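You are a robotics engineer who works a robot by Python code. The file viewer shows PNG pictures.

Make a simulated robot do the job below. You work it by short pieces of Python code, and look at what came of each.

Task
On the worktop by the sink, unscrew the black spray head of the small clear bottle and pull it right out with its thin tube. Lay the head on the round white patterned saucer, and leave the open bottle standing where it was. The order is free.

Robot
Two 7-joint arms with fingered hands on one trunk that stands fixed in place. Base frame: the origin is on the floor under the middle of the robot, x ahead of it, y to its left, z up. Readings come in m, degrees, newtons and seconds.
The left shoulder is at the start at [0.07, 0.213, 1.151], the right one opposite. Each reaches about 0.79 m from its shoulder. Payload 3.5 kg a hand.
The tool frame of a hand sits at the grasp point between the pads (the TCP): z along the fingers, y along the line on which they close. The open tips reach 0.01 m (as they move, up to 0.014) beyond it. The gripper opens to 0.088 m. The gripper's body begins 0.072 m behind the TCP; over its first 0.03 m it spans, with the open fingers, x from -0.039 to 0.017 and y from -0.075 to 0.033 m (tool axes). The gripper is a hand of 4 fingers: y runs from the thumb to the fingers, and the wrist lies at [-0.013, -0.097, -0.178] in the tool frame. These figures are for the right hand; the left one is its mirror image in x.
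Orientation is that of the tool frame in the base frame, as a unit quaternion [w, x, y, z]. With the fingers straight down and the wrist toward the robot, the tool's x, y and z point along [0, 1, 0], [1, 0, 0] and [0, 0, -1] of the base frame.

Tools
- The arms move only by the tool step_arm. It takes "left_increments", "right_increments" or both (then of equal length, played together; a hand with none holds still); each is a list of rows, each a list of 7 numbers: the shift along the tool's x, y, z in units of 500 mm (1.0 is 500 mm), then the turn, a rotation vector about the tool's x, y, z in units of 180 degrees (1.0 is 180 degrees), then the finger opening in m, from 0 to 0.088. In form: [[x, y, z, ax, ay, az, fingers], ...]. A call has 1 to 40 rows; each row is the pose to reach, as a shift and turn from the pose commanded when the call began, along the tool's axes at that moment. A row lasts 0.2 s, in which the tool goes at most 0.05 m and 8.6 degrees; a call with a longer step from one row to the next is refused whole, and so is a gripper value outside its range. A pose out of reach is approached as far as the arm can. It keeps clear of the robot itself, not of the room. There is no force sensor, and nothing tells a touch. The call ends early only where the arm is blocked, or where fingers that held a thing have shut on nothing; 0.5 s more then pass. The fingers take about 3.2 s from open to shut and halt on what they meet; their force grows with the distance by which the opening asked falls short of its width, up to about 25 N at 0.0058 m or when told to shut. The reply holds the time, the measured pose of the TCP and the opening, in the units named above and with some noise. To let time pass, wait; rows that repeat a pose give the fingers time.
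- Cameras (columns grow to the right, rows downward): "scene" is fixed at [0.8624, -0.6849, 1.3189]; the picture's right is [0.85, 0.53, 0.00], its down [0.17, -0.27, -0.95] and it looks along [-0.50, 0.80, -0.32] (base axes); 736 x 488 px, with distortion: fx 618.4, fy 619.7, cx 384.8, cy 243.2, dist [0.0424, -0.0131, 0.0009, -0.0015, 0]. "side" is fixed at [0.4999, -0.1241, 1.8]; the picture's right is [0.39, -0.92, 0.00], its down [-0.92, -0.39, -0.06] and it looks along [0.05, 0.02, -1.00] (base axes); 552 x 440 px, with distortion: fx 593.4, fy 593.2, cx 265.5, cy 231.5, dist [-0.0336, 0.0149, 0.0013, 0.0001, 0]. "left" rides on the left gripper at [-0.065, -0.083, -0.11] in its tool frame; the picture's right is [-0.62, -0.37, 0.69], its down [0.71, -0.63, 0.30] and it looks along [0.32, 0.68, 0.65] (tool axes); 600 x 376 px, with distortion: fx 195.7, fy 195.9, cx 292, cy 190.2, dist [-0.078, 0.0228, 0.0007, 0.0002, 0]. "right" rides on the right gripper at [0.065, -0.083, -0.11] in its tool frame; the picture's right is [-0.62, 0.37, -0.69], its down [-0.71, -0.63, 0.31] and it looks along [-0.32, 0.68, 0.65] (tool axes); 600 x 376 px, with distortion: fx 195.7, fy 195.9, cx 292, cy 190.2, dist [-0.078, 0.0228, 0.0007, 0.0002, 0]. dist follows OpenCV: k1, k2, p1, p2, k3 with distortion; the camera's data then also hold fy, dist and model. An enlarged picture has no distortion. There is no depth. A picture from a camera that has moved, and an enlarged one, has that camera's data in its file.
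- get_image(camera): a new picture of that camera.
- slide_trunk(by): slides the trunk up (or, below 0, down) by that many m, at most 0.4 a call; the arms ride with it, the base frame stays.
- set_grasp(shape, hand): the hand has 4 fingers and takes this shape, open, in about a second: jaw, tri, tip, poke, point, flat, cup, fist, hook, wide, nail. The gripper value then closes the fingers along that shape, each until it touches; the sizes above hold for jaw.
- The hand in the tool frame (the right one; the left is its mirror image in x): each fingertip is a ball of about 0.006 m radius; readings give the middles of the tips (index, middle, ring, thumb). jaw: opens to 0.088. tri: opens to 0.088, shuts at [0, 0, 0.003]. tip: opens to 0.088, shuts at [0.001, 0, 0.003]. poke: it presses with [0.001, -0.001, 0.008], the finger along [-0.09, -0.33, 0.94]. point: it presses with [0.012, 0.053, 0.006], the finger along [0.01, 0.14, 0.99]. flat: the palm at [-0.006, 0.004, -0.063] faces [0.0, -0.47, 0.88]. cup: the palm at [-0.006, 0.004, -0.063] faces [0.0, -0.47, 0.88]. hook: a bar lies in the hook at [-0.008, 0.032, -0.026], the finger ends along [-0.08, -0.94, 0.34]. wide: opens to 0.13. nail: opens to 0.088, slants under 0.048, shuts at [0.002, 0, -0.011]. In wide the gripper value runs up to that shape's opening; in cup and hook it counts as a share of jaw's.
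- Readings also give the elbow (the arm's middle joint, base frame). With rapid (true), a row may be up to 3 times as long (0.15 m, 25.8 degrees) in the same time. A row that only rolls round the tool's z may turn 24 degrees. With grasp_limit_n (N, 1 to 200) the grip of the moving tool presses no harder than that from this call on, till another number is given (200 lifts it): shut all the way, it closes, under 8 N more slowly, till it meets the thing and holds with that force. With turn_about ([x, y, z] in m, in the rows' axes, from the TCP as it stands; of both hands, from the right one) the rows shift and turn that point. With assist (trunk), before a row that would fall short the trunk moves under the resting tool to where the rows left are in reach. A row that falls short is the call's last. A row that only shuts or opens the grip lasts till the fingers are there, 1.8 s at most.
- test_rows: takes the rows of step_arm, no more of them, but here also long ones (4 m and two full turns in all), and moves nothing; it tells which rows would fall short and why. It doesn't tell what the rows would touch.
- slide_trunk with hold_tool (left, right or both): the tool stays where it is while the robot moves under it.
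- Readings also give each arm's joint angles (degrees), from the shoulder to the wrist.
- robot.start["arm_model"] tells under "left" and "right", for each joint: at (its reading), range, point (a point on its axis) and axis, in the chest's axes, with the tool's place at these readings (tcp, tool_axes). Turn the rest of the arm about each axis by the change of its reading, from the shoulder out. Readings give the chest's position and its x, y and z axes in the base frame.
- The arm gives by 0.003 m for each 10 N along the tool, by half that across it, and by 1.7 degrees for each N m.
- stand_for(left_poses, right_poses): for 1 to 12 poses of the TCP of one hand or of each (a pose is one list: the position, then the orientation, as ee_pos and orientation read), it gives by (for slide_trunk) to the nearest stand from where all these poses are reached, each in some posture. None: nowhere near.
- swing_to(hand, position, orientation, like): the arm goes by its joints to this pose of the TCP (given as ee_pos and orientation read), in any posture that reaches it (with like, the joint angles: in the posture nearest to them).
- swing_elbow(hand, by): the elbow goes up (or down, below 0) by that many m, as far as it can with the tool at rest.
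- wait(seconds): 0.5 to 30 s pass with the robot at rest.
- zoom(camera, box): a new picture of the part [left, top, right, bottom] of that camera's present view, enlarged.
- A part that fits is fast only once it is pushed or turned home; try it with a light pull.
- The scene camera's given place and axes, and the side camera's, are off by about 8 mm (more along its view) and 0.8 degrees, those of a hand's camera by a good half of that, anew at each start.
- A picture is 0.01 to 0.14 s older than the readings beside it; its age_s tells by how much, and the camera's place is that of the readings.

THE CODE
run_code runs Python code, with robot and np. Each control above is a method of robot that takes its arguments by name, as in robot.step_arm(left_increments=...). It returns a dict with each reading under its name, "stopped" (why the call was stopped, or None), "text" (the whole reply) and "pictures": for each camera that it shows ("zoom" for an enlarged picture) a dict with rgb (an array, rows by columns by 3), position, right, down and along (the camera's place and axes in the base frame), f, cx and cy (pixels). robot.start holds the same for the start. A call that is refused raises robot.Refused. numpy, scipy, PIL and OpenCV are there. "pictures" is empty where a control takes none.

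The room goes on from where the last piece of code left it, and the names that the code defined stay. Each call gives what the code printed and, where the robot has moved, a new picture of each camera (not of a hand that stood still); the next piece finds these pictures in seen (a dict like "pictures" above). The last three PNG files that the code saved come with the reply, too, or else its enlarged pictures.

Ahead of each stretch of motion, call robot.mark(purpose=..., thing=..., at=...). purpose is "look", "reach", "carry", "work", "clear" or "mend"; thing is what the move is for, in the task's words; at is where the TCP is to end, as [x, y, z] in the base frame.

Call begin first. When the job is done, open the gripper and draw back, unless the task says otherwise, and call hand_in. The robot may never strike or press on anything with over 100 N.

Request:
begin()

```text
The code runs in /workdir/runs/start0.
clock: 0.0
left_ee_pos: [0.506, 0.1003, 1.1982]
left_orientation: [0.0, 0.707, 0.707, -0.001]
left_gripper_width: 0.0876
left_shape: jaw
left_fingertips: [[-0.0045, 0.0484, 0.002], [0.0093, 0.0504, 0.003], [0.0225, 0.0495, -0.0002], [-0.0001, -0.0501, 0.001]]
left_joint angles: [156.5, 17.5, 54.8, 96.3, 61.6, -25.1, -13.6]
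left_elbow: [0.1994, 0.278, 1.4096]
right_ee_pos: [0.466, -0.3151, 1.2115]
right_orientation: [-0.001, 0.707, 0.707, -0.001]
right_gripper_width: 0.0873
right_shape: jaw
right_fingertips: [[0.005, 0.0491, 0.0015], [-0.009, 0.0496, 0.0027], [-0.023, 0.0506, -0.0002], [-0.0008, -0.0501, 0.0011]]
right_joint angles: [165.0, -15.9, -52.8, 102.9, -57.4, -29.9, 6.3]
right_elbow: [0.1652, -0.153, 1.4262]
trunk travel left (down, up): [-0.714, 0.126]
chest position: [0.0043, -0.0004, 1.1512]
chest axes: [[1.0, -0.0004, -0.0025], [0.0004, 1.0, 0.0002], [0.0025, -0.0002, 1.0]]
at 0 s; pictures: scene, right, left, side
```

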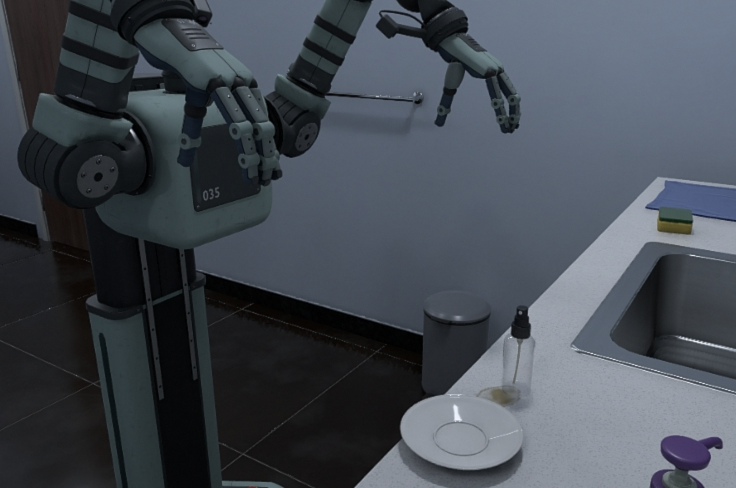

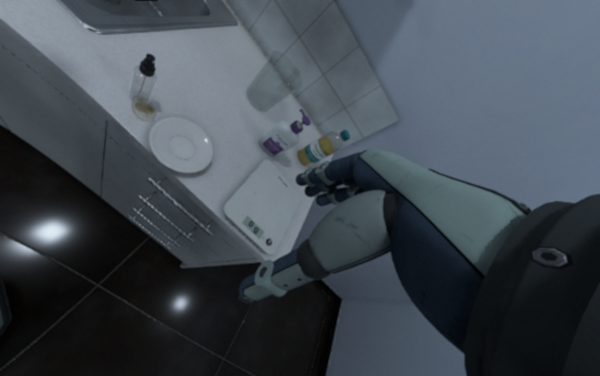

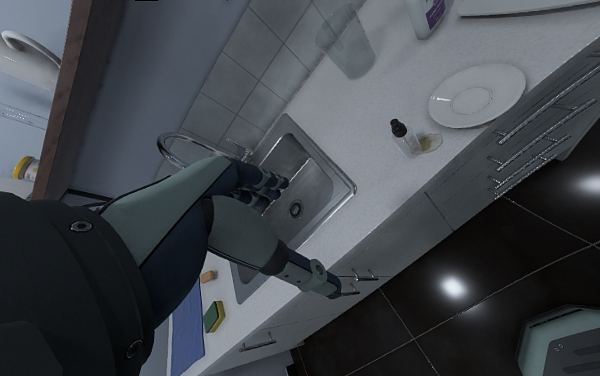

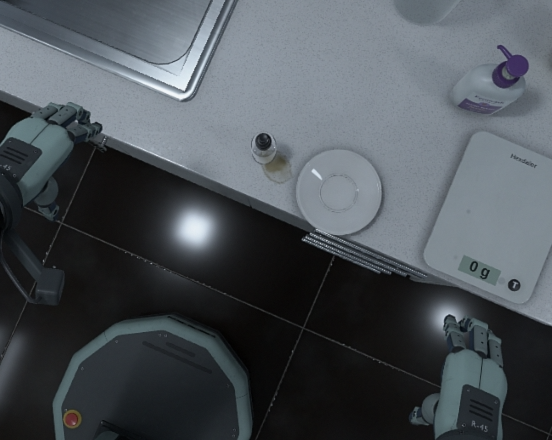

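```python
from PIL import Image
print(robot.start.keys())
print(robot.start['text'])
print(robot.start['arm_model'])
Z={}
for n,(c,b) in dict(a=('scene',[470,295,570,415]),b=('side',[225,110,325,210]),c=('left',[375,100,455,175])).items():
    r=robot.zoom(camera=c,box=b)
    p=r['pictures']['zoom'];Z[n]=p
    print({k:(v if k!='rgb' else v.shape) for k,v in p.items()})
    Image.fromarray(p['rgb']).save(f'z{n}.png')
for c,p in robot.start['pictures'].items():
    print(c,{k:(v if k!='rgb' else v.shape) for k,v in p.items()})
```

```text
dict_keys(['stopped', 'text', 'clock', 'left_ee_pos', 'left_orientation', 'left_gripper_width', 'left_shape', 'left_fingertips', 'left_joint angles', 'left_elbow', 'right_ee_pos', 'right_orientation', 'right_gripper_width', 'right_shape', 'right_fingertips', 'right_joint angles', 'right_elbow', 'trunk travel left (down, up)', 'chest position', 'chest axes', 'pictures', 'arm_model'])
clock: 0.0
left_ee_pos: [0.506, 0.1003, 1.1982]
left_orientation: [0.0, 0.707, 0.707, -0.001]
left_gripper_width: 0.0876
left_shape: jaw
left_fingertips: [[-0.0045, 0.0484, 0.002], [0.0093, 0.0504, 0.003], [0.0225, 0.0495, -0.0002], [-0.0001, -0.0501, 0.001]]
left_joint angles: [156.5, 17.5, 54.8, 96.3, 61.6, -25.1, -13.6]
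left_elbow: [0.1994, 0.278, 1.4096]
right_ee_pos: [0.466, -0.3151, 1.2115]
right_orientation: [-0.001, 0.707, 0.707, -0.001]
right_gripper_width: 0.0873
right_shape: jaw
right_fingertips: [[0.005, 0.0491, 0.0015], [-0.009, 0.0496, 0.0027], [-0.023, 0.0506, -0.0002], [-0.0008, -0.0501, 0.0011]]
right_joint angles: [165.0, -15.9, -52.8, 102.9, -57.4, -29.9, 6.3]
right_elbow: [0.1652, -0.153, 1.4262]
trunk travel left (down, up): [-0.714, 0.126]
chest position: [0.0043, -0.0004, 1.1512]
chest axes: [[1.0, -0.0004, -0.0025], [0.0004, 1.0, 0.0002], [0.0025, -0.0002, 1.0]]
{'left': {'at': [156.53, 17.47, 54.81, 96.28, 61.65, -25.11, -13.63], 'range': [[-66.0, 170.0], [-23.0, 147.0], [-147.0, 147.0], [2.0, 144.0], [-84.0, 84.0], [-115.0, 115.0], [-172.0, 172.0]], 'point': [[0.0671, 0.1457, 0.0003], [0.0671, 0.2131, 0.0003], [0.1005, 0.2397, 0.0778], [0.1967, 0.2792, 0.2587], [0.3383, 0.1064, 0.262], [0.4017, 0.1136, 0.2279], [0.4349, 0.1136, 0.1841]], 'axis': [[0.0, -1.0, 0.0002], [-0.9183, 0.0001, 0.396], [-0.3777, -0.3004, -0.8758], [0.682, 0.5495, -0.4826], [0.4439, 0.2133, 0.8703], [0.1876, -0.9718, 0.1425], [-0.605, 0.0, 0.7962]], 'slides': [False, False, False, False, False, False, False], 'tcp': [0.4992, 0.101, 0.0505], 'tool_axes': [[0.0, 1.0, 0.0], [1.0, 0.0, 0.004], [0.004, 0.0, -1.0]]}, 'right': {'at': [164.96, -15.85, -52.77, 102.88, -57.38, -29.94, 6.34], 'range': [[-66.0, 170.0], [-23.0, 147.0], [-147.0, 147.0], [2.0, 144.0], [-84.0, 84.0], [-115.0, 115.0], [-172.0, 172.0]], 'point': [[0.0671, -0.1451, 0.0004], [0.0671, -0.2126, 0.0004], [0.089, -0.1884, 0.0827], [0.1586, -0.1541, 0.2763], [0.2959, -0.3303, 0.2688], [0.3623, -0.3263, 0.2406], [0.3956, -0.3264, 0.1968]], 'axis': [[0.0, -1.0, 0.0002], [0.9664, -0.0001, -0.257], [0.2472, 0.2734, 0.9296], [0.727, 0.5819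, -0.3645], [-0.3838, -0.0958, -0.9184], [0.0876, -0.9939, 0.067], [0.6051, -0.0003, -0.7962]], 'slides': [False, False, False, False, False, False, False], 'tcp': [0.4599, -0.3138, 0.0631], 'tool_axes': [[0.0003, 1.0, -0.0002], [1.0, -0.0003, 0.0041], [0.0041, -0.0002, -1.0]]}}
{'position': array([ 0.8624, -0.6849,  1.3189]), 'right': array([0.8471, 0.5314, 0.    ]), 'down': array([ 0.1724, -0.2749, -0.9459]), 'along': array([-0.5027,  0.8013, -0.3245]), 'f': 2523.3, 'cx': -182.2, 'cy': -210.3, 'age_s': 0.077, 'rgb': (486, 736, 3)}
{'position': array([ 0.4999, -0.1241,  1.8   ]), 'right': array([ 0.3865, -0.9223,  0.    ]), 'down': array([-0.9207, -0.3859, -0.0576]), 'along': array([ 0.0531,  0.0223, -0.9983]), 'f': 2617.7, 'cx': 233.9, 'cy': 537.6, 'age_s': 0.109, 'rgb': (443, 552, 3)}
{'position': array([0.4223, 0.0356, 1.3095]), 'right': array([-0.3677, -0.6207, -0.6926]), 'down': array([-0.6303,  0.7139, -0.3051]), 'along': array([ 0.6838,  0.3244, -0.6537]), 'f': 919.0, 'cx': -303.0, 'cy': 448.8, 'age_s': 0.043, 'rgb': (377, 600, 3)}
scene {'position': array([ 0.8624, -0.6849,  1.3189]), 'right': array([0.8471, 0.5314, 0.    ]), 'down': array([ 0.1724, -0.2749, -0.9459]), 'along': array([-0.5027,  0.8013, -0.3245]), 'f': 618.4, 'cx': 384.8, 'cy': 243.2, 'fy': 619.7, 'dist': array([ 0.0424, -0.0131,  0.0009, -0.0015,  0.    ]), 'model': 'radial', 'age_s': 0.077, 'rgb': (488, 736, 3)}
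right {'position': array([ 0.3824, -0.2495,  1.3199]), 'right': array([ 0.3685, -0.6203,  0.6924]), 'down': array([-0.631 , -0.7138, -0.3037]), 'along': array([ 0.6827, -0.325 , -0.6544]), 'f': 195.7, 'cx': 292.0, 'cy': 190.2, 'fy': 195.9, 'dist': array([-0.078 ,  0.0228,  0.0007,  0.0002,  0.    ]), 'model': 'radial', 'age_s': 0.03, 'rgb': (376, 600, 3)}
left {'position': array([0.4223, 0.0356, 1.3095]), 'right': array([-0.3677, -0.6207, -0.6926]), 'down': array([-0.6303,  0.7139, -0.3051]), 'along': array([ 0.6838,  0.3244, -0.6537]), 'f': 195.7, 'cx': 292.0, 'cy': 190.2, 'fy': 195.9, 'dist': array([-0.078 ,  0.0228,  0.0007,  0.0002,  0.    ]), 'model': 'radial', 'age_s': 0.043, 'rgb': (376, 600, 3)}
side {'position': array([ 0.4999, -0.1241,  1.8   ]), 'right': array([ 0.3865, -0.9223,  0.    ]), 'down': array([-0.9207, -0.3859, -0.0576]), 'along': array([ 0.0531,  0.0223, -0.9983]), 'f': 593.4, 'cx': 265.5, 'cy': 231.5, 'fy': 593.2, 'dist': array([-0.0336,  0.0149,  0.0013,  0.0001,  0.    ]), 'model': 'radial', 'age_s': 0.109, 'rgb': (440, 552, 3)}
at 0 s; pictures: za.png, zb.png, zc.png
```

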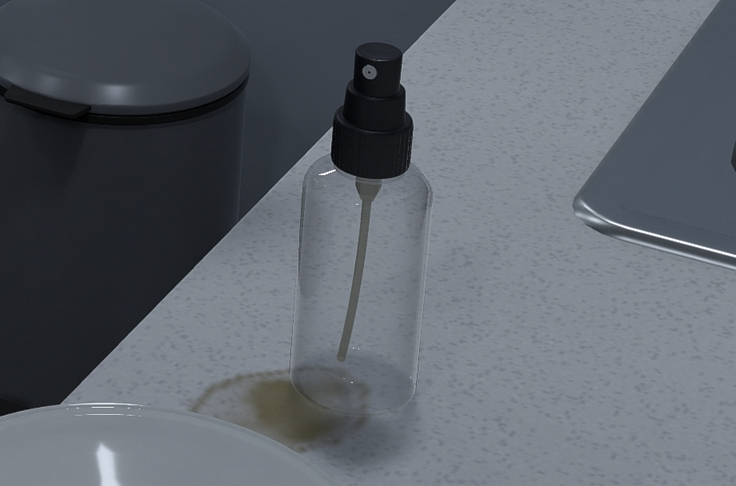

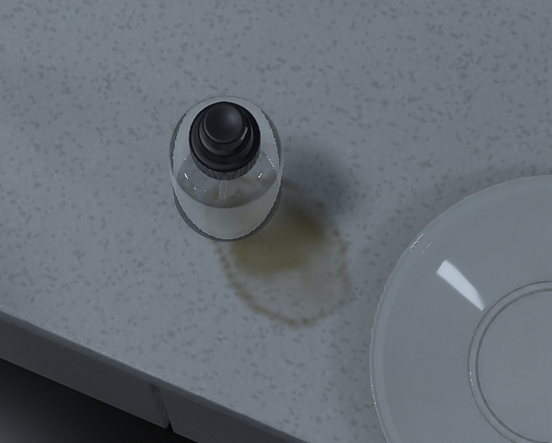

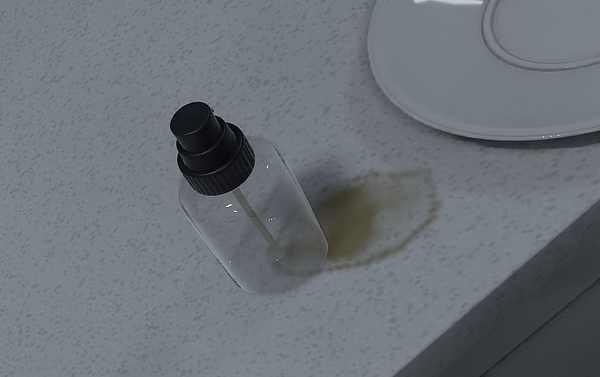

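```python
for n,(c,b) in dict(d=('right',[110,45,190,125]),e=('scene',[390,370,540,480]),f=('side',[280,135,400,250])).items():
    r=robot.zoom(camera=c,box=b)
    p=r['pictures']['zoom'];Z[n]=p
    print({k:(v if k!='rgb' else v.shape) for k,v in p.items()})
    Image.fromarray(p['rgb']).save(f'z{n}.png')
import cv2
def ray(p,u,v):
    if 'dist' in p and p['dist'] is not None:
        K=np.array([[p['f'],0,p['cx']],[0,p.get('fy',p['f']),p['cy']],[0,0,1]])
        x,y=cv2.undistortPoints(np.array([[[u,v]]],float),K,np.array(p['dist'])).ravel()
    else:
        x=(u-p['cx'])/p['f'];y=(v-p['cy'])/p['f']
    d=p['along']+x*p['right']+y*p['down']
    return np.array(p['position']),d/np.linalg.norm(d)
def tri(*obs):
    A=np.zeros((3,3));b=np.zeros(3);rs=[ray(*o) for o in obs]
    for o,d in rs:
        M=np.eye(3)-np.outer(d,d);A+=M;b+=M@o
    X=np.linalg.solve(A,b)
    return X,[np.round((np.eye(3)-np.outer(d,d))@(o-X),4) for o,d in rs]
def onz(p,u,v,z):
    o,d=ray(p,u,v);return o+d*(z-o[2])/d[2]
def proj(p,X):
    X=np.array(X)-p['position'];c=np.array([X@p['right'],X@p['down'],X@p['along']])
    if 'dist' in p and p['dist'] is not None:
        K=np.array([[p['f'],0,p['cx']],[0,p.get('fy',p['f']),p['cy']],[0,0,1]])
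        return cv2.projectPoints(c[None],np.zeros(3),np.zeros(3),K,np.array(p['dist']))[0].ravel()
    return np.array([p['cx']+p['f']*c[0]/c[2],p['cy']+p['f']*c[1]/c[2]])
np.set_printoptions(precision=4,suppress=True)
print('top',tri((Z['a'],379,51),(Z['b'],223.5,123),(Z['c'],190,118)))
print('bottom',tri((Z['a'],353,385),(Z['b'],228,190),(Z['c'],282,256)))
```

```text
{'position': array([ 0.3824, -0.2495,  1.3199]), 'right': array([ 0.3685, -0.6203,  0.6924]), 'down': array([-0.631 , -0.7138, -0.3037]), 'along': array([ 0.6827, -0.325 , -0.6544]), 'f': 830.3, 'cx': 937.1, 'cy': 661.3, 'age_s': 0.03, 'rgb': (377, 600, 3)}
{'position': array([ 0.8624, -0.6849,  1.3189]), 'right': array([0.8471, 0.5314, 0.    ]), 'down': array([ 0.1724, -0.2749, -0.9459]), 'along': array([-0.5027,  0.8013, -0.3245]), 'f': 2766.6, 'cx': 10.2, 'cy': -563.7, 'age_s': 0.077, 'rgb': (486, 736, 3)}
{'position': array([ 0.4999, -0.1241,  1.8   ]), 'right': array([ 0.3865, -0.9223,  0.    ]), 'down': array([-0.9207, -0.3859, -0.0576]), 'along': array([ 0.0531,  0.0223, -0.9983]), 'f': 2277.2, 'cx': -10.7, 'cy': 371.8, 'age_s': 0.109, 'rgb': (443, 552, 3)}
top (array([ 0.6532, -0.0523,  1.0172]), [array([-0.0013,  0.0003,  0.0016]), array([ 0.0029, -0.0029,  0.0003]), array([-0.0015,  0.0026, -0.0019])])
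bottom (array([ 0.6528, -0.0529,  0.909 ]), [array([-0.0009,  0.0009,  0.0018]), array([ 0.0039, -0.0032,  0.0004]), array([-0.0031,  0.0023, -0.0022])])
at 0 s; pictures: zd.png, ze.png, zf.png
```

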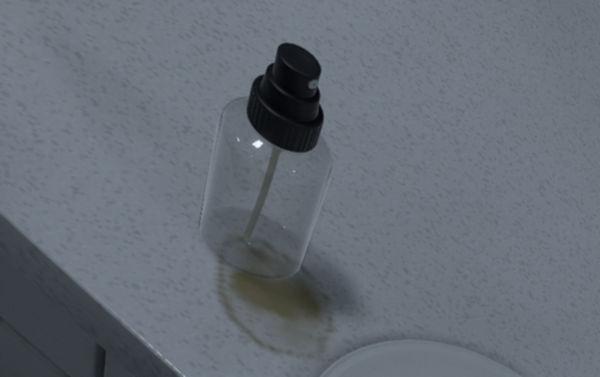

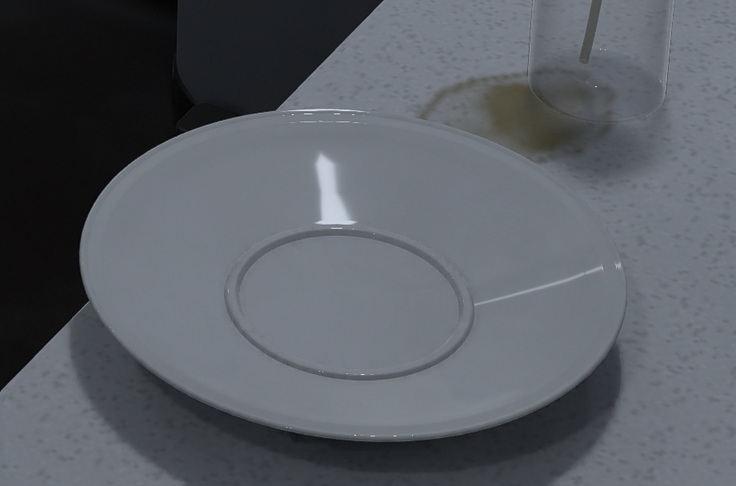

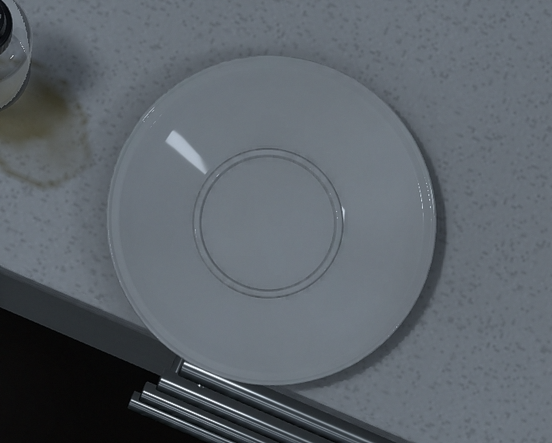

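```python
print('top',tri((Z['a'],379,51),(Z['b'],223.5,123),(Z['c'],190,118),(Z['d'],299,60)))
print('top hands',tri((Z['c'],190,118),(Z['d'],299,60)))
print('bottom',tri((Z['a'],353,385),(Z['b'],228,190),(Z['c'],282,256),(Z['d'],251,243)))
print('tube tip',tri((Z['a'],341.5,360),(Z['c'],279,257),(Z['d'],247,239)))
print('saucer c',tri((Z['e'],349,303),(Z['f'],267.5,223)))
print('saucer rim c',tri((Z['e'],353,268),(Z['f'],272,220)))
S=robot.start['pictures']
for uv in [(0,305),(300,440)]: print('edge',onz(Z['b'],*uv,0.908))
for uv in [(0,390),(383,0)]: print('edge',onz(Z['e'],*uv,0.908))
for uv in [(107,220),(437,220),(272,56),(272,385)]: print('rim',onz(Z['f'],*uv,0.93))
print('sink corner',onz(S['side'],190,100,0.908), 'scale',onz(S['side'],425,260,0.925),onz(S['side'],475,132,0.925))
from scipy.spatial.transform import Rotation as Rot, Slerp
AM=robot.start['arm_model']
def fk(side,q,chest=np.array([0.0043,-0.0004,1.1512]),full=False):
    m=AM[side];R=np.eye(3);t=np.zeros(3);pts=[];axs=[]
    for i in range(7):
        a=np.array(m['axis'][i]);a/=np.linalg.norm(a);p=np.array(m['point'][i])
        pts.append(R@p+t+chest);axs.append(R@a)
        Ri=Rot.from_rotvec(a*np.radians(q[i]-m['at'][i])).as_matrix()
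        t=t+R@(p-Ri@p);R=R@Ri
    P=R@np.array(m['tcp'])+t+chest;RT=R@np.array(m['tool_axes']).T
    return (P,RT,np.array(pts),np.array(axs)) if full else (P,RT)
for s in ['left','right']:
    print(fk(s,[0]*7,full=True))
import inspect
print([x for x in dir(robot) if not x.startswith('_')])
```

```text
top (array([ 0.6511, -0.0491,  1.0187]), [array([-0.    , -0.0005, -0.001 ]), array([ 0.0047, -0.0063,  0.0004]), array([-0.0013,  0.    , -0.001 ]), array([-0.0033,  0.0067,  0.0017])])
top hands (array([ 0.6426, -0.0465,  1.0265]), [array([ 0.0001, -0.    ,  0.0001]), array([-0.0001,  0.    , -0.0001])])
bottom (array([ 0.6508, -0.0494,  0.9102]), [array([ 0.0004, -0.0004, -0.0009]), array([ 0.0057, -0.0068,  0.0005]), array([-0.0024, -0.0007, -0.0012]), array([-0.0038,  0.0079,  0.0016])])
tube tip (array([ 0.6449, -0.0451,  0.9156]), [array([ 0.0009, -0.0007, -0.0016]), array([ 0.0001, -0.0025,  0.0006]), array([-0.001 ,  0.0032,  0.001 ])])
saucer c (array([ 0.6412, -0.1822,  0.9194]), [array([-0.0008, -0.0004, -0.0001]), array([0.0008, 0.0004, 0.0001])])
saucer rim c (array([ 0.6416, -0.1826,  0.9293]), [array([-0.0005, -0.0003, -0.0001]), array([0.0005, 0.0003, 0.0001])])
edge [0.59   0.0007 0.908 ]
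edge [ 0.5869 -0.1121  0.908 ]
edge [ 0.5805 -0.2399  0.908 ]
edge [ 0.5816 -0.0359  0.908 ]
rim [ 0.6175 -0.1238  0.93  ]
rim [ 0.6665 -0.2407  0.93  ]
rim [ 0.7009 -0.1581  0.93  ]
rim [ 0.5833 -0.2064  0.93  ]
sink corner [0.6886 0.0803 0.908 ] scale [ 0.5986 -0.338   0.925 ] [ 0.8059 -0.3364  0.925 ]
(array([0.0436, 0.2   , 0.3621]), array([[-0.0001,  0.8001, -0.5999],
       [ 1.    , -0.    , -0.0003],
       [-0.0002, -0.5999, -0.8001]]), array([[0.0714, 0.1453, 1.1515],
       [0.0714, 0.2127, 1.1515],
       [0.0716, 0.2127, 1.063 ],
       [0.0432, 0.2127, 0.8563],
       [0.0726, 0.2127, 0.6348],
       [0.0728, 0.2126, 0.5624],
       [0.0729, 0.2126, 0.5075]]), array([[ 0.    , -1.    ,  0.0002],
       [ 1.    ,  0.    ,  0.0025],
       [-0.0025,  0.0002,  1.    ],
       [-0.0001,  1.    , -0.0002],
       [ 1.    ,  0.0001,  0.0025],
       [ 0.0001, -1.    ,  0.0002],
       [-0.0025,  0.0002,  1.    ]]))
(array([ 0.0437, -0.2004,  0.3622]), array([[-0.    ,  0.8003, -0.5997],
       [ 1.    , -0.0001, -0.0001],
       [-0.0001, -0.5997, -0.8003]]), array([[ 0.0714, -0.1455,  1.1516],
       [ 0.0714, -0.213 ,  1.1516],
       [ 0.0716, -0.213 ,  1.0631],
       [ 0.0432, -0.213 ,  0.8565],
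       [ 0.0727, -0.213 ,  0.6349],
       [ 0.0729, -0.213 ,  0.5627],
       [ 0.073 , -0.2131,  0.5076]]), array([[ 0.    , -1.    ,  0.0002],
       [-1.    , -0.    , -0.0026],
       [ 0.0026, -0.0001, -1.    ],
       [-0.    ,  1.    , -0.0001],
       [-1.    , -0.    , -0.0026],
       [-0.    , -1.    ,  0.0001],
       [ 0.0027, -0.0001, -1.    ]]))
['Refused', 'start']
at 0 s; pictures: none, as the robot has not moved
```

```python
def q2R(q): return Rot.from_quat([q[1],q[2],q[3],q[0]]).as_matrix()
def R2q(R):
    x,y,z,w=Rot.from_matrix(R).as_quat();return [float(w),float(x),float(y),float(z)]
def tips(r,s): return np.array(r[s+'_ee_pos'])+np.array(r[s+'_fingertips'])@q2R(r[s+'_orientation']).T
st=robot.start
def zoom_at(c,pts,pad=12,pics=None):
    pics=pics or S
    uv=np.array([proj(pics[c],X) for X in pts])
    H,W=pics[c]['rgb'].shape[:2]
    b=[max(0,uv[:,0].min()-pad),max(0,uv[:,1].min()-pad),min(W,uv[:,0].max()+pad),min(H,uv[:,1].max()+pad)]
    return robot.zoom(camera=c,box=[int(x) for x in b])['pictures']['zoom']
def draw(p,pts,r=0.006,gain=1.6):
    im=np.clip(255*(p['rgb']/255.)**(1/gain),0,255).astype(np.uint8).copy()
    for X in pts:
        uv=proj(p,X);d=(X-p['position'])@p['along']
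        cv2.circle(im,(int(round(uv[0])),int(round(uv[1]))),max(1,int(r*p['f']/d)),(255,0,0),1)
    return im
def hcat(ims):
    h=max(i.shape[0] for i in ims)
    return np.hstack([np.pad(i,((0,h-i.shape[0]),(0,0),(0,0))) for i in ims])
for c in ['scene','side']:
    ims=[]
    for s in ['left','right']:
        p=zoom_at(c,tips(st,s));Z[c+s]=p;ims.append(draw(p,tips(st,s)));print(c,s,[proj(p,X) for X in tips(st,s)],p['f'])
    Image.fromarray(hcat(ims)).save(c+'_t.png')
ims=[]
for s in ['left','right']:
    p=zoom_at(s,tips(st,s));Z[s+s]=p;ims.append(draw(p,tips(st,s)));print(s,[proj(p,X) for X in tips(st,s)],p['f'])
Image.fromarray(hcat(ims)).save('h_t.png')
```

```text
scene left [array([584.5428, 273.2952]), array([624.6206, 270.1093]), array([648.6644, 242.4639]), array([ 94.2153, 221.9488])] 4704.2
scene right [array([659.2516, 268.4381]), array([585.2292, 299.191 ]), array([508.5055, 298.3073]), array([ 82.3425, 188.71  ])] 4068.9
side left [array([357.2613,  87.3199]), array([316.6556,  63.1173]), array([269.0411,  45.531 ]), array([200.3142, 400.8886])] 2156.1
side right [array([286.3719,  45.0514]), array([333.8111,  63.0673]), array([387.0751,  81.0163]), array([169.78  , 398.6873])] 2169.8
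left [array([256.1163,  35.4275]), array([231.3141,  62.5402]), array([201.9672,  89.0994]), array([401.2423, 339.1798])] 567.2
right [array([341.5114,  36.0457]), array([364.2612,  66.3139]), array([395.3663,  90.7211]), array([204.1869, 341.6521])] 554.3
at 0 s; pictures: scene_t.png, side_t.png, h_t.png
```

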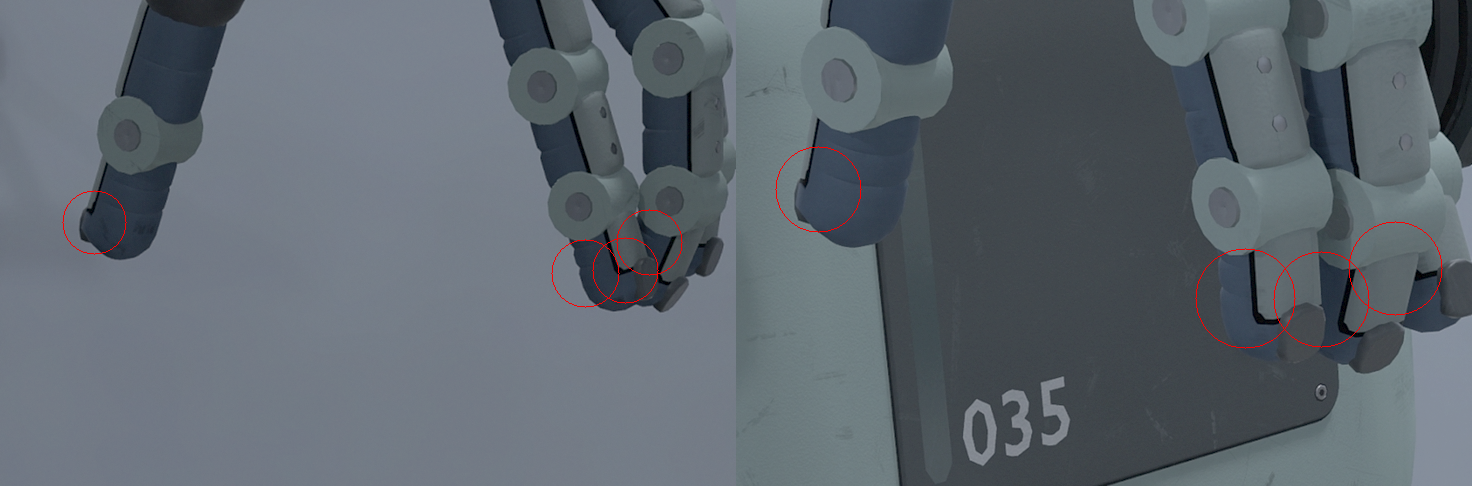

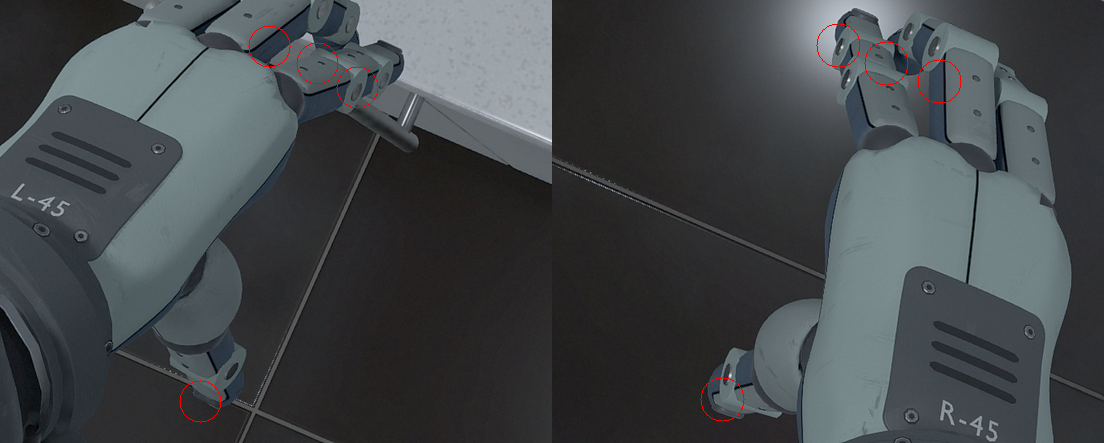

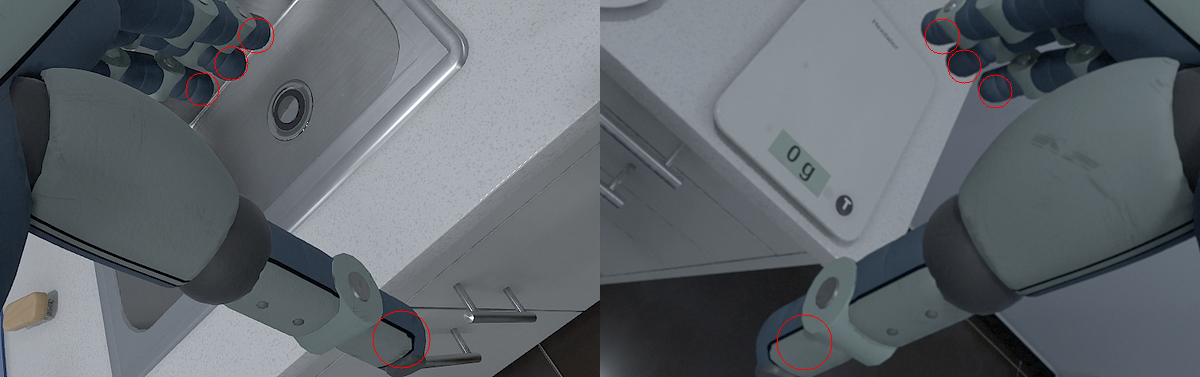

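```python
def zoom_pt(c,X,half,pics=None):
    pics=pics or S
    uv=proj(pics[c],X);H,W=pics[c]['rgb'].shape[:2]
    b=[max(0,uv[0]-half),max(0,uv[1]-half),min(W,uv[0]+half),min(H,uv[1]+half)]
    return robot.zoom(camera=c,box=[int(x) for x in b])['pictures']['zoom']
Tb=onz(S['side'],514,285,0.928)
Z['T_side']=zoom_pt('side',Tb+[0,0.03,0],45);Z['T_right']=zoom_pt('right',Tb+[0,0.03,0],30)
Image.fromarray(hcat([draw(Z['T_side'],[]),draw(Z['T_right'],[])])).save('a.png')
Pp=tri((S['side'],517,66),(S['scene'],685,448),(S['right'],306,120))[0];print(Pp)
for c in ['side','scene','right']: Z['P_'+c]=zoom_pt(c,Pp,dict(side=37,scene=45,right=30)[c])
Image.fromarray(hcat([draw(Z['P_'+c],[]) for c in ['side','scene','right']])).save('b.png')
for c in ['left','right']: Z['S_'+c]=zoom_pt(c,np.array([0.641,-0.182,0.92]),40)
Image.fromarray(hcat([draw(Z['S_'+c],[]) for c in ['left','right']])).save('c.png')
```

```text
[ 0.849  -0.3115  1.0757]
at 0 s; pictures: a.png, b.png, c.png
```

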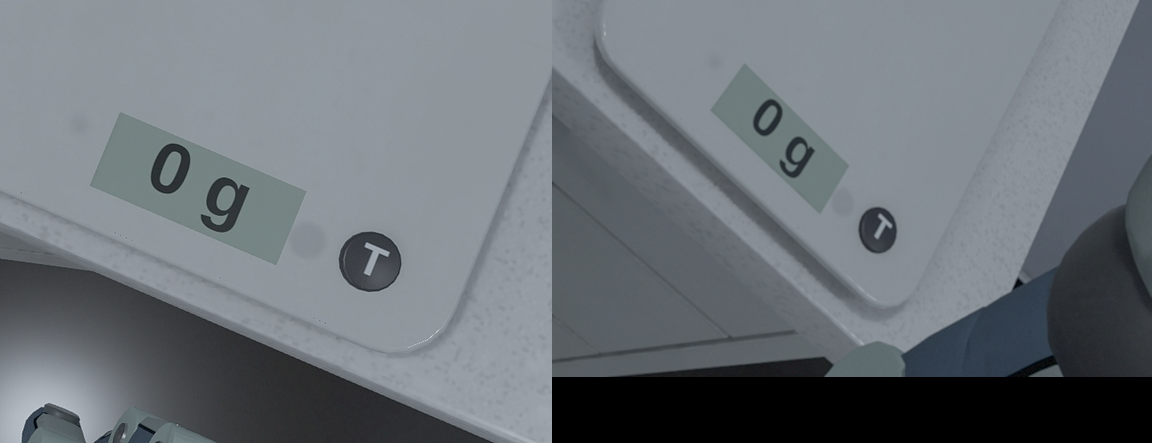

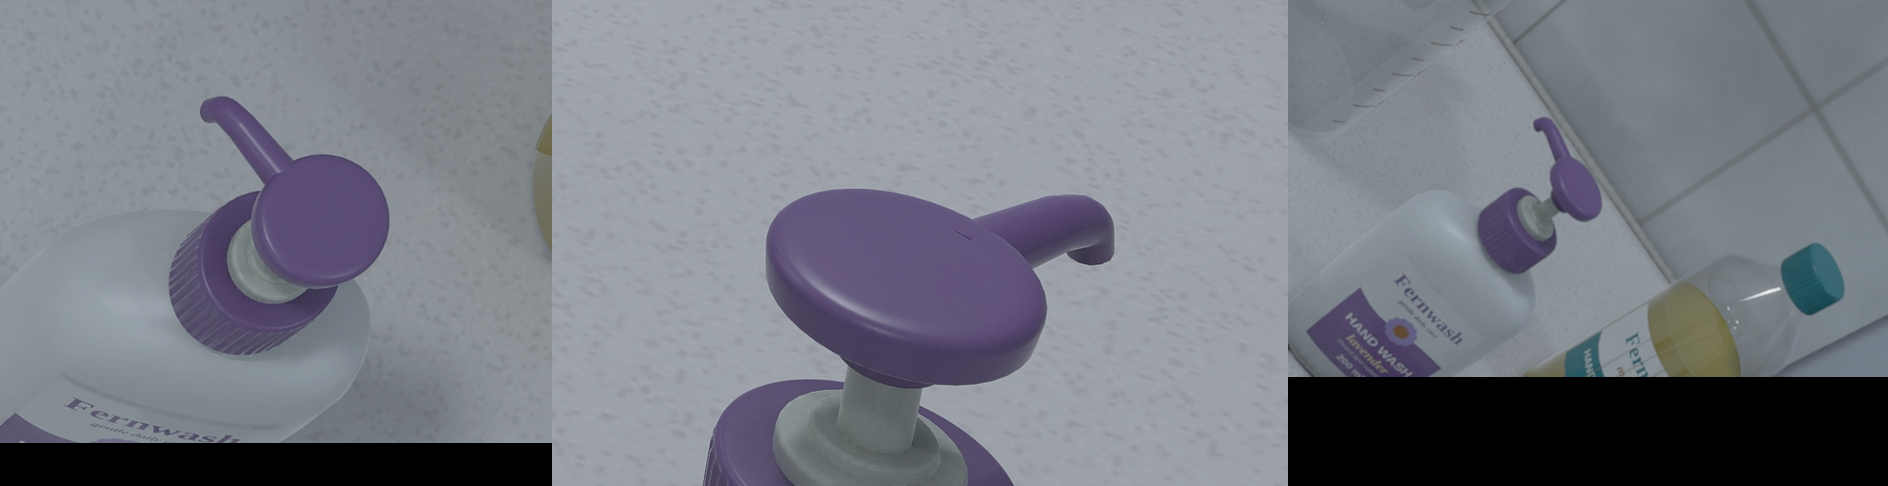

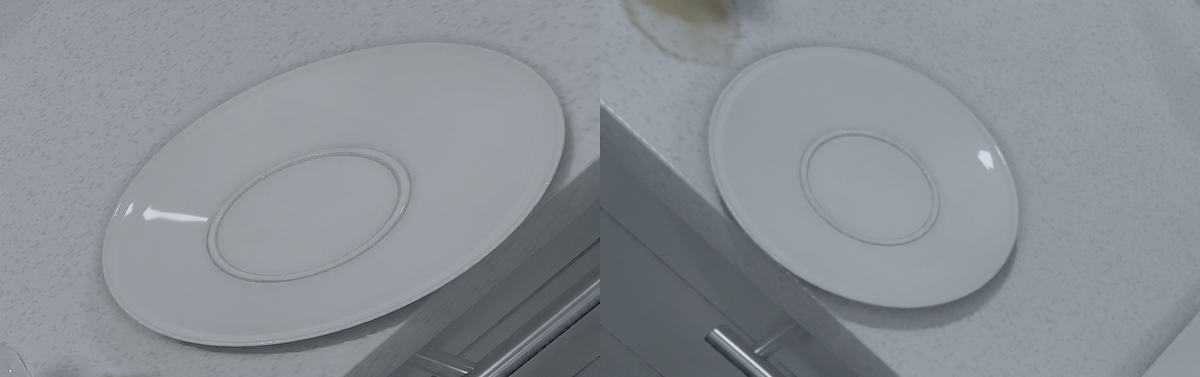

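```python
from scipy.optimize import least_squares
CN=['scene','side','left','right']
def corr(p,d):
    B=np.array([p['right'],p['down'],p['along']]).T
    B2=B@Rot.from_rotvec(d[3:]).as_matrix()
    q=dict(p);q['position']=p['position']+B@d[:3];q['right'],q['down'],q['along']=B2.T
    return q
tl,tr=tips(st,'left'),tips(st,'right')
known=[('scene',Z['sceneleft'],tl[3],(121,225)),('scene',Z['sceneleft'],tl[0],(612,276)),('scene',Z['sceneleft'],tl[1],(652,274)),
('scene',Z['sceneright'],tr[3],(115,200)),('scene',Z['sceneright'],tr[2],(534,312)),('scene',Z['sceneright'],tr[1],(622,315)),('scene',Z['sceneright'],tr[0],(696,282)),
('side',Z['sideleft'],tl[3],(213,387)),('side',Z['sideleft'],tl[0],(380,66)),('side',Z['sideright'],tr[3],(179,394)),('side',Z['sideright'],tr[0],(306,33)),
('left',Z['leftleft'],tl[3],(397,337)),('left',Z['leftleft'],tl[0],(253,33)),('left',Z['leftleft'],tl[1],(228,60)),('left',Z['leftleft'],tl[2],(198,88)),
('right',Z['rightright'],tr[3],(185,347)),('right',Z['rightright'],tr[0],(337,28)),('right',Z['rightright'],tr[1],(361,62)),('right',Z['rightright'],tr[2],(394,86))]
feat=dict(top=[('scene',Z['a'],379,51),('side',Z['b'],223.5,123),('left',Z['c'],190,118),('right',Z['d'],299,60)],
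tube=[('scene',Z['a'],341.5,360),('left',Z['c'],279,257),('right',Z['d'],247,239)],
sau=[('scene',Z['e'],349,301),('side',Z['f'],267.5,223),('left',Z['S_left'],311,213),('right',Z['S_right'],270,186)],
pump=[('side',Z['P_side'],325,218),('scene',Z['P_scene'],356,263),('right',Z['P_right'],291,188)],
d1=[('side',Z['T_side'],121,112),('right',Z['T_right'],193,64)],
d2=[('side',Z['T_side'],276,266),('right',Z['T_right'],269,214)])
def BA():
    names=list(feat)
    def res(x):
        D=dict(zip(CN,x[:24].reshape(4,6)));P=x[24:].reshape(-1,3);r=[]
        for c in CN:
            k=1 if c in('scene','side') else .55
            r+=list(D[c][:3]/(k*np.array([.005,.005,.009])))+list(D[c][3:]/(k*np.radians(.55)))
        for c,p,X,uv in known:
            q=corr(p,D[c]);s=np.linalg.norm(X-q['position'])/q['f'];r+=list((proj(q,X)-uv)*s/0.0009)
        for n,X in zip(names,P):
            for c,p,u,v in feat[n]:
                q=corr(p,D[c]);s=np.linalg.norm(X-q['position'])/q['f'];r+=list((proj(q,X)-(u,v))*s/0.0006)
        return np.array(r)
    x0=np.r_[np.zeros(24),np.concatenate([tri(*[o[1:] for o in feat[n]])[0] for n in names])]
    s=least_squares(res,x0);cov=np.linalg.inv(s.jac.T@s.jac)
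    print('rms',np.sqrt(np.mean(s.fun**2)))
    for n,X,e in zip(names,s.x[24:].reshape(-1,3),np.sqrt(np.diag(cov))[24:].reshape(-1,3)):print(n,X,e)
    return dict(zip(CN,s.x[:24].reshape(4,6))),dict(zip(names,s.x[24:].reshape(-1,3)))
D,P=BA();print(D)
def circ(c,r,n=60): 
    a=np.linspace(0,2*np.pi,n);return np.array(c)+np.c_[r*np.cos(a),r*np.sin(a),0*a]
def overlay(p,curves,gain=1.6):
    im=draw(p,[],gain=gain)
    for C in curves:
        cv2.polylines(im,[np.round(np.array([proj(p,X) for X in C])*16).astype(np.int32)],False,(255,0,0),1,cv2.LINE_AA,4)
    return im
t=P['top']
cs=[circ(t-[0,0,h],r) for h,r in [(0,.0066),(.0115,.0086),(.021,.0113),(.035,.0113),(.045,.019),(.108,.019)]]
Image.fromarray(hcat([overlay(corr(Z[k],D[c]),cs) for k,c in [('a','scene'),('b','side')]])).save('a.png')
Image.fromarray(hcat([overlay(corr(Z[k],D[c]),cs) for k,c in [('c','left'),('d','right')]])).save('b.png')
s_=P['sau'];cs2=[circ(s_,.028),circ(s_+[0,0,.011],.063)]
Image.fromarray(hcat([overlay(corr(Z[k],D[c]),cs2) for k,c in [('e','scene'),('f','side'),('S_left','left')]])).save('c.png')
```

```text
rms 0.7271152073563119
top [ 0.6475 -0.0494  1.0184] [0.0008 0.0006 0.0008]
tube [ 0.644  -0.0487  0.9154] [0.0009 0.0008 0.001 ]
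sau [ 0.6335 -0.1758  0.9152] [0.001  0.0008 0.0011]
pump [ 0.8445 -0.3103  1.0755] [0.0013 0.0008 0.0012]
d1 [ 0.6202 -0.3796  0.93  ] [0.0015 0.0013 0.0027]
d2 [ 0.5957 -0.4381  0.9323] [0.0014 0.0016 0.0029]
{'scene': array([-0.0035, -0.0045, -0.0003, -0.0048, -0.0006, -0.0031]), 'side': array([ 0.0026, -0.0016,  0.0021, -0.0089, -0.0124, -0.0074]), 'left': array([ 0.0013,  0.0003,  0.0003, -0.0006,  0.0004, -0.0007]), 'right': array([ 0.0018,  0.0021,  0.006 , -0.0006,  0.0008, -0.0056])}
at 0 s; pictures: a.png, b.png, c.png
```

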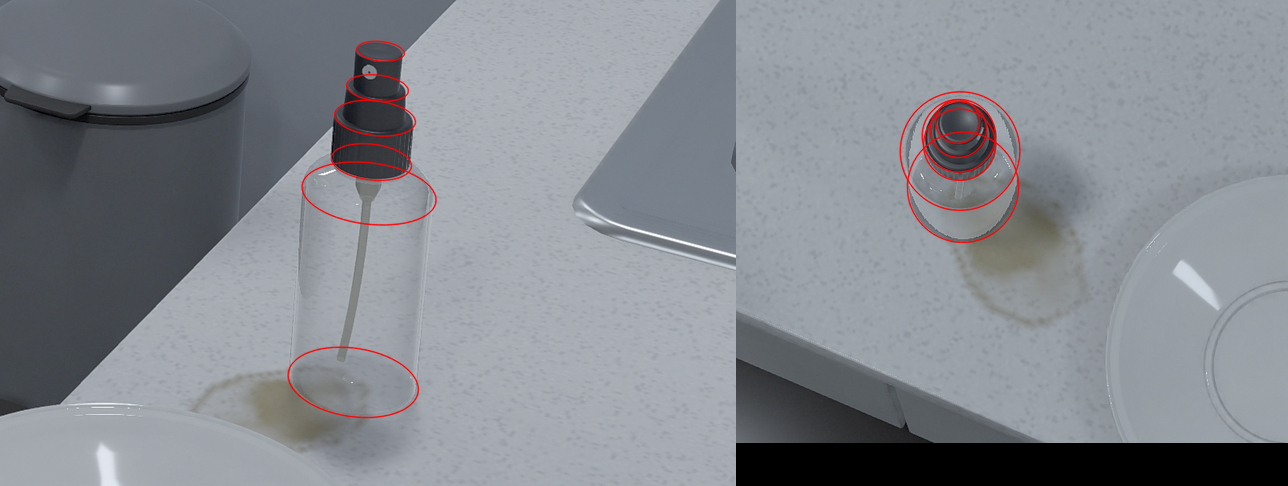

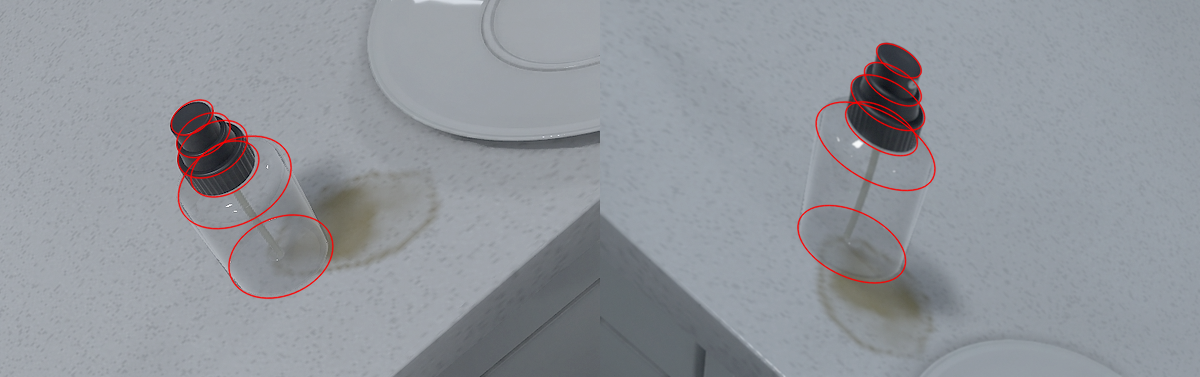

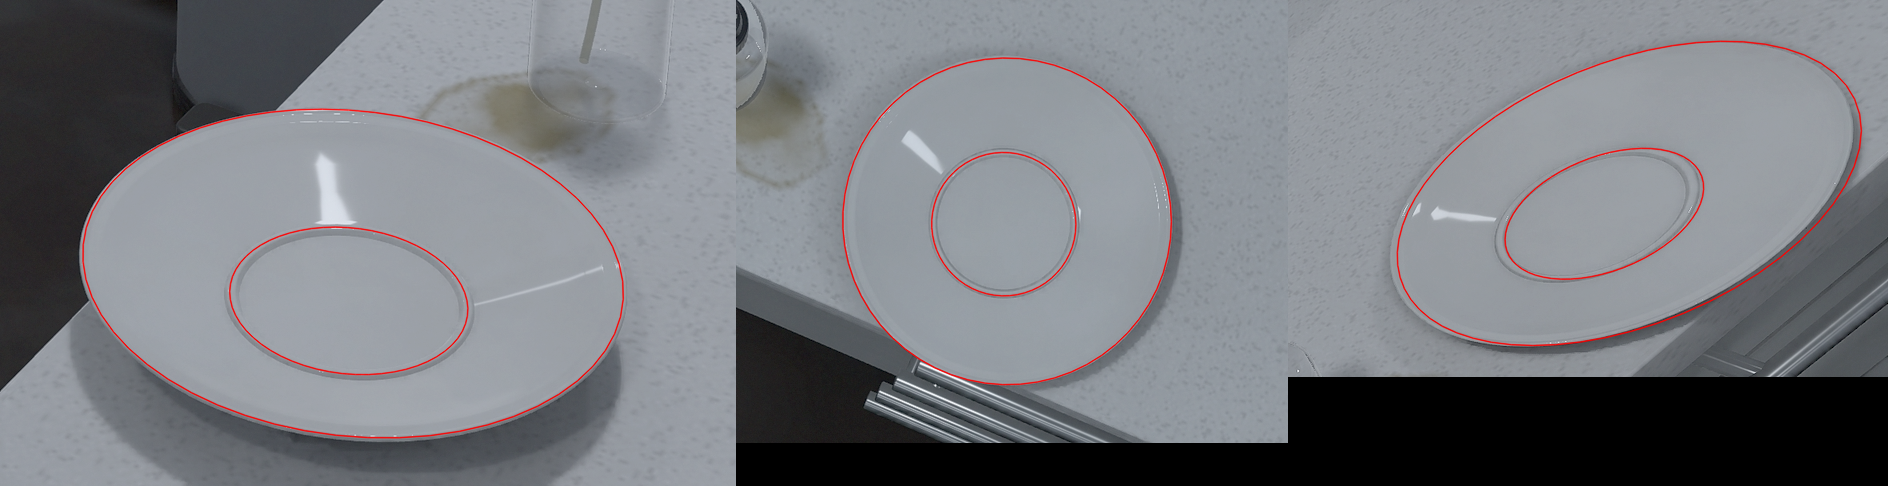

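```python
B=np.array([0.647,-0.0495]);R0=np.array([[0,1,0],[1,0,0],[0,0,-1.]])
def Rz(a):return Rot.from_euler('z',a,degrees=True).as_matrix()
def Ry(a):return Rot.from_euler('y',a,degrees=True).as_matrix()
def Rx(a):return Rot.from_euler('x',a,degrees=True).as_matrix()
def rod(a,t):
    K=np.array([[0,-a[2],a[1]],[a[2],0,-a[0]],[-a[1],a[0],0]]);return np.eye(3)+np.sin(t)*K+(1-np.cos(t))*K@K
MM={s:dict(a=np.array(AM[s]['axis'])/np.linalg.norm(AM[s]['axis'],axis=1)[:,None],p=np.array(AM[s]['point']),at=np.array(AM[s]['at']),rng=np.array(AM[s]['range']),tcp=np.array(AM[s]['tcp']),T=Rot.from_matrix(np.array(AM[s]['tool_axes']).T).as_matrix()) for s in AM}
def fk(side,q,dz=0):
    m=MM[side];R=np.eye(3);t=np.array([0.0043,-0.0004,1.1512+dz-0.003]);pts=[];axs=[]
    for i in range(7):
        a=m['a'][i];p=m['p'][i];pts.append(R@p+t);axs.append(R@a)
        Ri=rod(a,np.radians(q[i]-m['at'][i]));t=t+R@(p-Ri@p);R=R@Ri
    return R@m['tcp']+t,R@m['T'],np.array(pts),np.array(axs)
def ik(side,Pt,Rt,q0,dz=0,it=60,mar=3):
    q=np.array(q0,float);lo,hi=MM[side]['rng'].T;lo=lo+mar;hi=hi-mar
    for k in range(it):
        p,R,pts,ax=fk(side,q,dz)
        e=np.r_[Pt-p,0.2*Rot.from_matrix(Rt@R.T).as_rotvec()]
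        if np.linalg.norm(e)<3e-4:return q,True
        J=np.vstack([np.cross(ax,p-pts).T,0.2*ax.T])
        for _ in range(3):
            dq=J.T@np.linalg.solve(J@J.T+1e-4*np.eye(6),e)
            bad=((q<=lo+1e-6)&(dq<0))|((q>=hi-1e-6)&(dq>0))
            if not bad.any():break
            J[:,bad]=0
        dq=np.degrees(dq);dq*=min(1,15/max(1e-9,np.abs(dq).max()));q=np.clip(q+dq,lo,hi)
    return q,False
import time;t0=time.time()
C=np.array([*B,0.992])
for dz in [0.12,0,-0.1]:
  for al in [-45,-30,0,30,45]:
    q,ok=ik('right',C,Rz(30)@R0@Ry(al),st['right_joint angles'],dz,200)
    out=[]
    for sg in(-1,1):
        qq=q.copy();ps=30
        while ok and abs(ps)<300:
            q2,o=ik('right',C,Rz(ps+5*sg)@R0@Ry(al),qq,dz)
            if not o:break
            qq=q2;ps+=5*sg
        out.append((ps,np.round(qq)))
    print(dz,al,ok,out)
print(time.time()-t0)
```

```text
0.12 -45 True [(-5, array([  73.,  -20.,  111.,   18.,   24.,   82., -122.])), (140, array([  79.,    4.,   54.,   11.,   -4.,  -81., -160.]))]
0.12 -30 True [(-20, array([  74.,  -20.,  124.,   15.,   15.,   83., -118.])), (130, array([  82.,    1.,   44.,   12.,  -11.,  -78., -134.]))]
0.12 0 True [(-35, array([101., -20.,  29.,  44.,  57., -16.,  17.])), (85, array([ 84.,  -3.,  35.,  11.,  -6., -70., -81.]))]
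0.12 30 True [(-100, array([ 73., -20., 129.,  15.,  34.,  94.,  -3.])), (40, array([ 82.,   5.,  28.,  15., -35., -55., -10.]))]
0.12 45 True [(20, array([ 77.,   5., -15.,   5., -64., -12.,  49.])), (30, array([ 77.,   8.,  40.,  15., -33., -55.,  -4.]))]
0 -45 True [(-10, array([  84.,  -20.,  125.,   21.,   30.,   95., -125.])), (145, array([  89.,    5.,   55.,   12.,  -19.,  -91., -140.]))]
0 -30 True [(-25, array([  84.,  -20.,  134.,   19.,   14.,   97., -125.])), (135, array([  93.,    1.,   46.,   12.,  -14.,  -90., -127.]))]
0 0 True [(-35, array([118., -20.,  29.,  49.,  59., -28.,  15.])), (85, array([ 96.,   0.,  30.,  15., -29., -76., -54.]))]
0 30 True [(-75, array([116., -20.,  39.,  55.,  73., -11.,  65.])), (50, array([ 92.,   3.,  43.,  12., -13., -77., -29.]))]
0 45 True [(-80, array([117., -20.,  39.,  66.,  73.,   1.,  87.])), (40, array([ 88.,   6.,  52.,  12., -17., -76., -16.]))]
-0.1 -45 True [(15, array([121., -20.,  50.,  44.,  75.,  -1., -60.])), (140, array([ 101.,   10.,   54.,   22.,  -32.,  -88., -118.]))]
-0.1 -30 True [(10, array([130., -20.,  31.,  53.,  56., -25., -36.])), (130, array([ 102.,    2.,   48.,   12.,  -19.,  -93., -112.]))]
-0.1 0 True [(-25, array([134., -20.,  18.,  57.,  39., -42.,  17.])), (80, array([106.,  -1.,  34.,  13., -22., -83., -51.]))]
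-0.1 30 True [(-70, array([132., -20.,  33.,  60.,  65., -25.,  61.])), (45, array([102.,   4.,  40.,  14., -26., -78.,  -7.]))]
-0.1 45 True [(25, array([104.,   8.,   4.,  19., -70., -39.,  51.])), (40, array([ 98.,   6.,  53.,  11., -11., -82., -13.]))]
0.7631750106811523
at 0 s; pictures: none, as the robot has not moved
```

```python
cmd={s:(np.array(st[s+'_ee_pos']),q2R(st[s+'_orientation'])) for s in['left','right']}
def rows(s,poses):
    p0,Rr=cmd[s]
    return [[float(v) for v in [*(Rr.T@(p-p0)/0.5),*(Rot.from_matrix(Rr.T@R).as_rotvec()/np.pi),g]] for p,R,g in poses]
def RL(phi,pit):
    a=np.array([np.cos(np.radians(phi)),np.sin(np.radians(phi)),0]);p=np.radians(pit)
    z=a*np.cos(p)-np.array([0,0,np.sin(p)]);y=np.array([-a[1],a[0],0]);return np.c_[np.cross(y,z),y,z]
def RR(ps,al=30):return Rz(ps)@R0@Ry(al)
for phi in[-65,-75,-85,-95]:
    R=RL(phi,8);G=np.array([*B,0.951])
    q,ok=ik('left',G,R,st['left_joint angles'],0,200);print(phi,ok,q.round(),fk('left',q)[2][3:].round(3).tolist())
    print(robot.test_rows(left_increments=rows('left',[(G-0.07*R[:,2]+[0,0,0.02],R,.08),(G,R,.08)]))['text'])
for p0 in [-75,-65]:
    seq=[(C+[0,0,.06],RR(p0),.05),(C,RR(p0),.05)]
    for k in range(2):
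        seq+=[(C,RR(a),.05) for a in [-30,0,30,40,45,0,-40,-55,p0]]
    seq+=[(C,RR(45),.05),(C+[0,0,.09],RR(45),.05),(np.array([.62,-.176,.98]),RR(90,-60),.05),(np.array([.62,-.176,.927]),RR(90,-60),.05)]
    print(p0,robot.test_rows(right_increments=rows('right',seq))['text'])
```

```text
-65 True [ 87.  18.  51.  83. -30.  39.   3.] [[0.358, 0.28, 1.116], [0.456, 0.136, 0.975], [0.484, 0.071, 0.963], [0.532, 0.045, 0.957]]
every row is in reach
left fingertips at the last pose, as now bent (base frame): [[0.691, -0.03, 0.957], [0.691, -0.029, 0.943], [0.689, -0.025, 0.93], [0.6, -0.071, 0.952]]
-75 True [ 83.  22.  58.  78. -28.  21.  -2.] [[0.351, 0.299, 1.099], [0.47, 0.159, 0.972], [0.507, 0.097, 0.963], [0.551, 0.064, 0.957]]
every row is in reach
left fingertips at the last pose, as now bent (base frame): [[0.693, -0.039, 0.957], [0.694, -0.037, 0.943], [0.693, -0.033, 0.93], [0.597, -0.063, 0.952]]
-85 True [ 80.  23.  63.  71. -25.   3.  -4.] [[0.348, 0.302, 1.088], [0.49, 0.175, 0.971], [0.535, 0.119, 0.963], [0.572, 0.079, 0.957]]
every row is in reach
left fingertips at the last pose, as now bent (base frame): [[0.694, -0.047, 0.957], [0.695, -0.046, 0.943], [0.695, -0.041, 0.93], [0.596, -0.054, 0.952]]
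-95 True [ 77.  21.  68.  61. -23. -15.  -4.] [[0.348, 0.292, 1.076], [0.513, 0.185, 0.971], [0.566, 0.136, 0.963], [0.595, 0.09, 0.957]]
every row is in reach
left fingertips at the last pose, as now bent (base frame): [[0.694, -0.056, 0.957], [0.695, -0.055, 0.943], [0.695, -0.05, 0.93], [0.595, -0.045, 0.952]]
-75 right hand would fall short: row 1, 2, 3, 11 (row 1: the arm would meet the robot's body; short by 0.299 m and 67.0 degrees; another posture of the arm reaches the last pose; with assist the robot looks for a place from which the rows are in reach)
right fingertips at the last pose, as now bent (base frame): [[0.619, -0.126, 0.923], [0.627, -0.125, 0.935], [0.631, -0.125, 0.948], [0.62, -0.225, 0.928]]
-65 right hand would fall short: row 1 (row 1: the arm would meet the robot's body; short by 0.289 m and 57.0 degrees; another posture of the arm reaches the last pose; with assist the robot looks for a place from which the rows are in reach)
right fingertips at the last pose, as now bent (base frame): [[0.619, -0.126, 0.923], [0.627, -0.125, 0.935], [0.631, -0.125, 0.948], [0.62, -0.225, 0.928]]
at 0 s; pictures: scene, side
```

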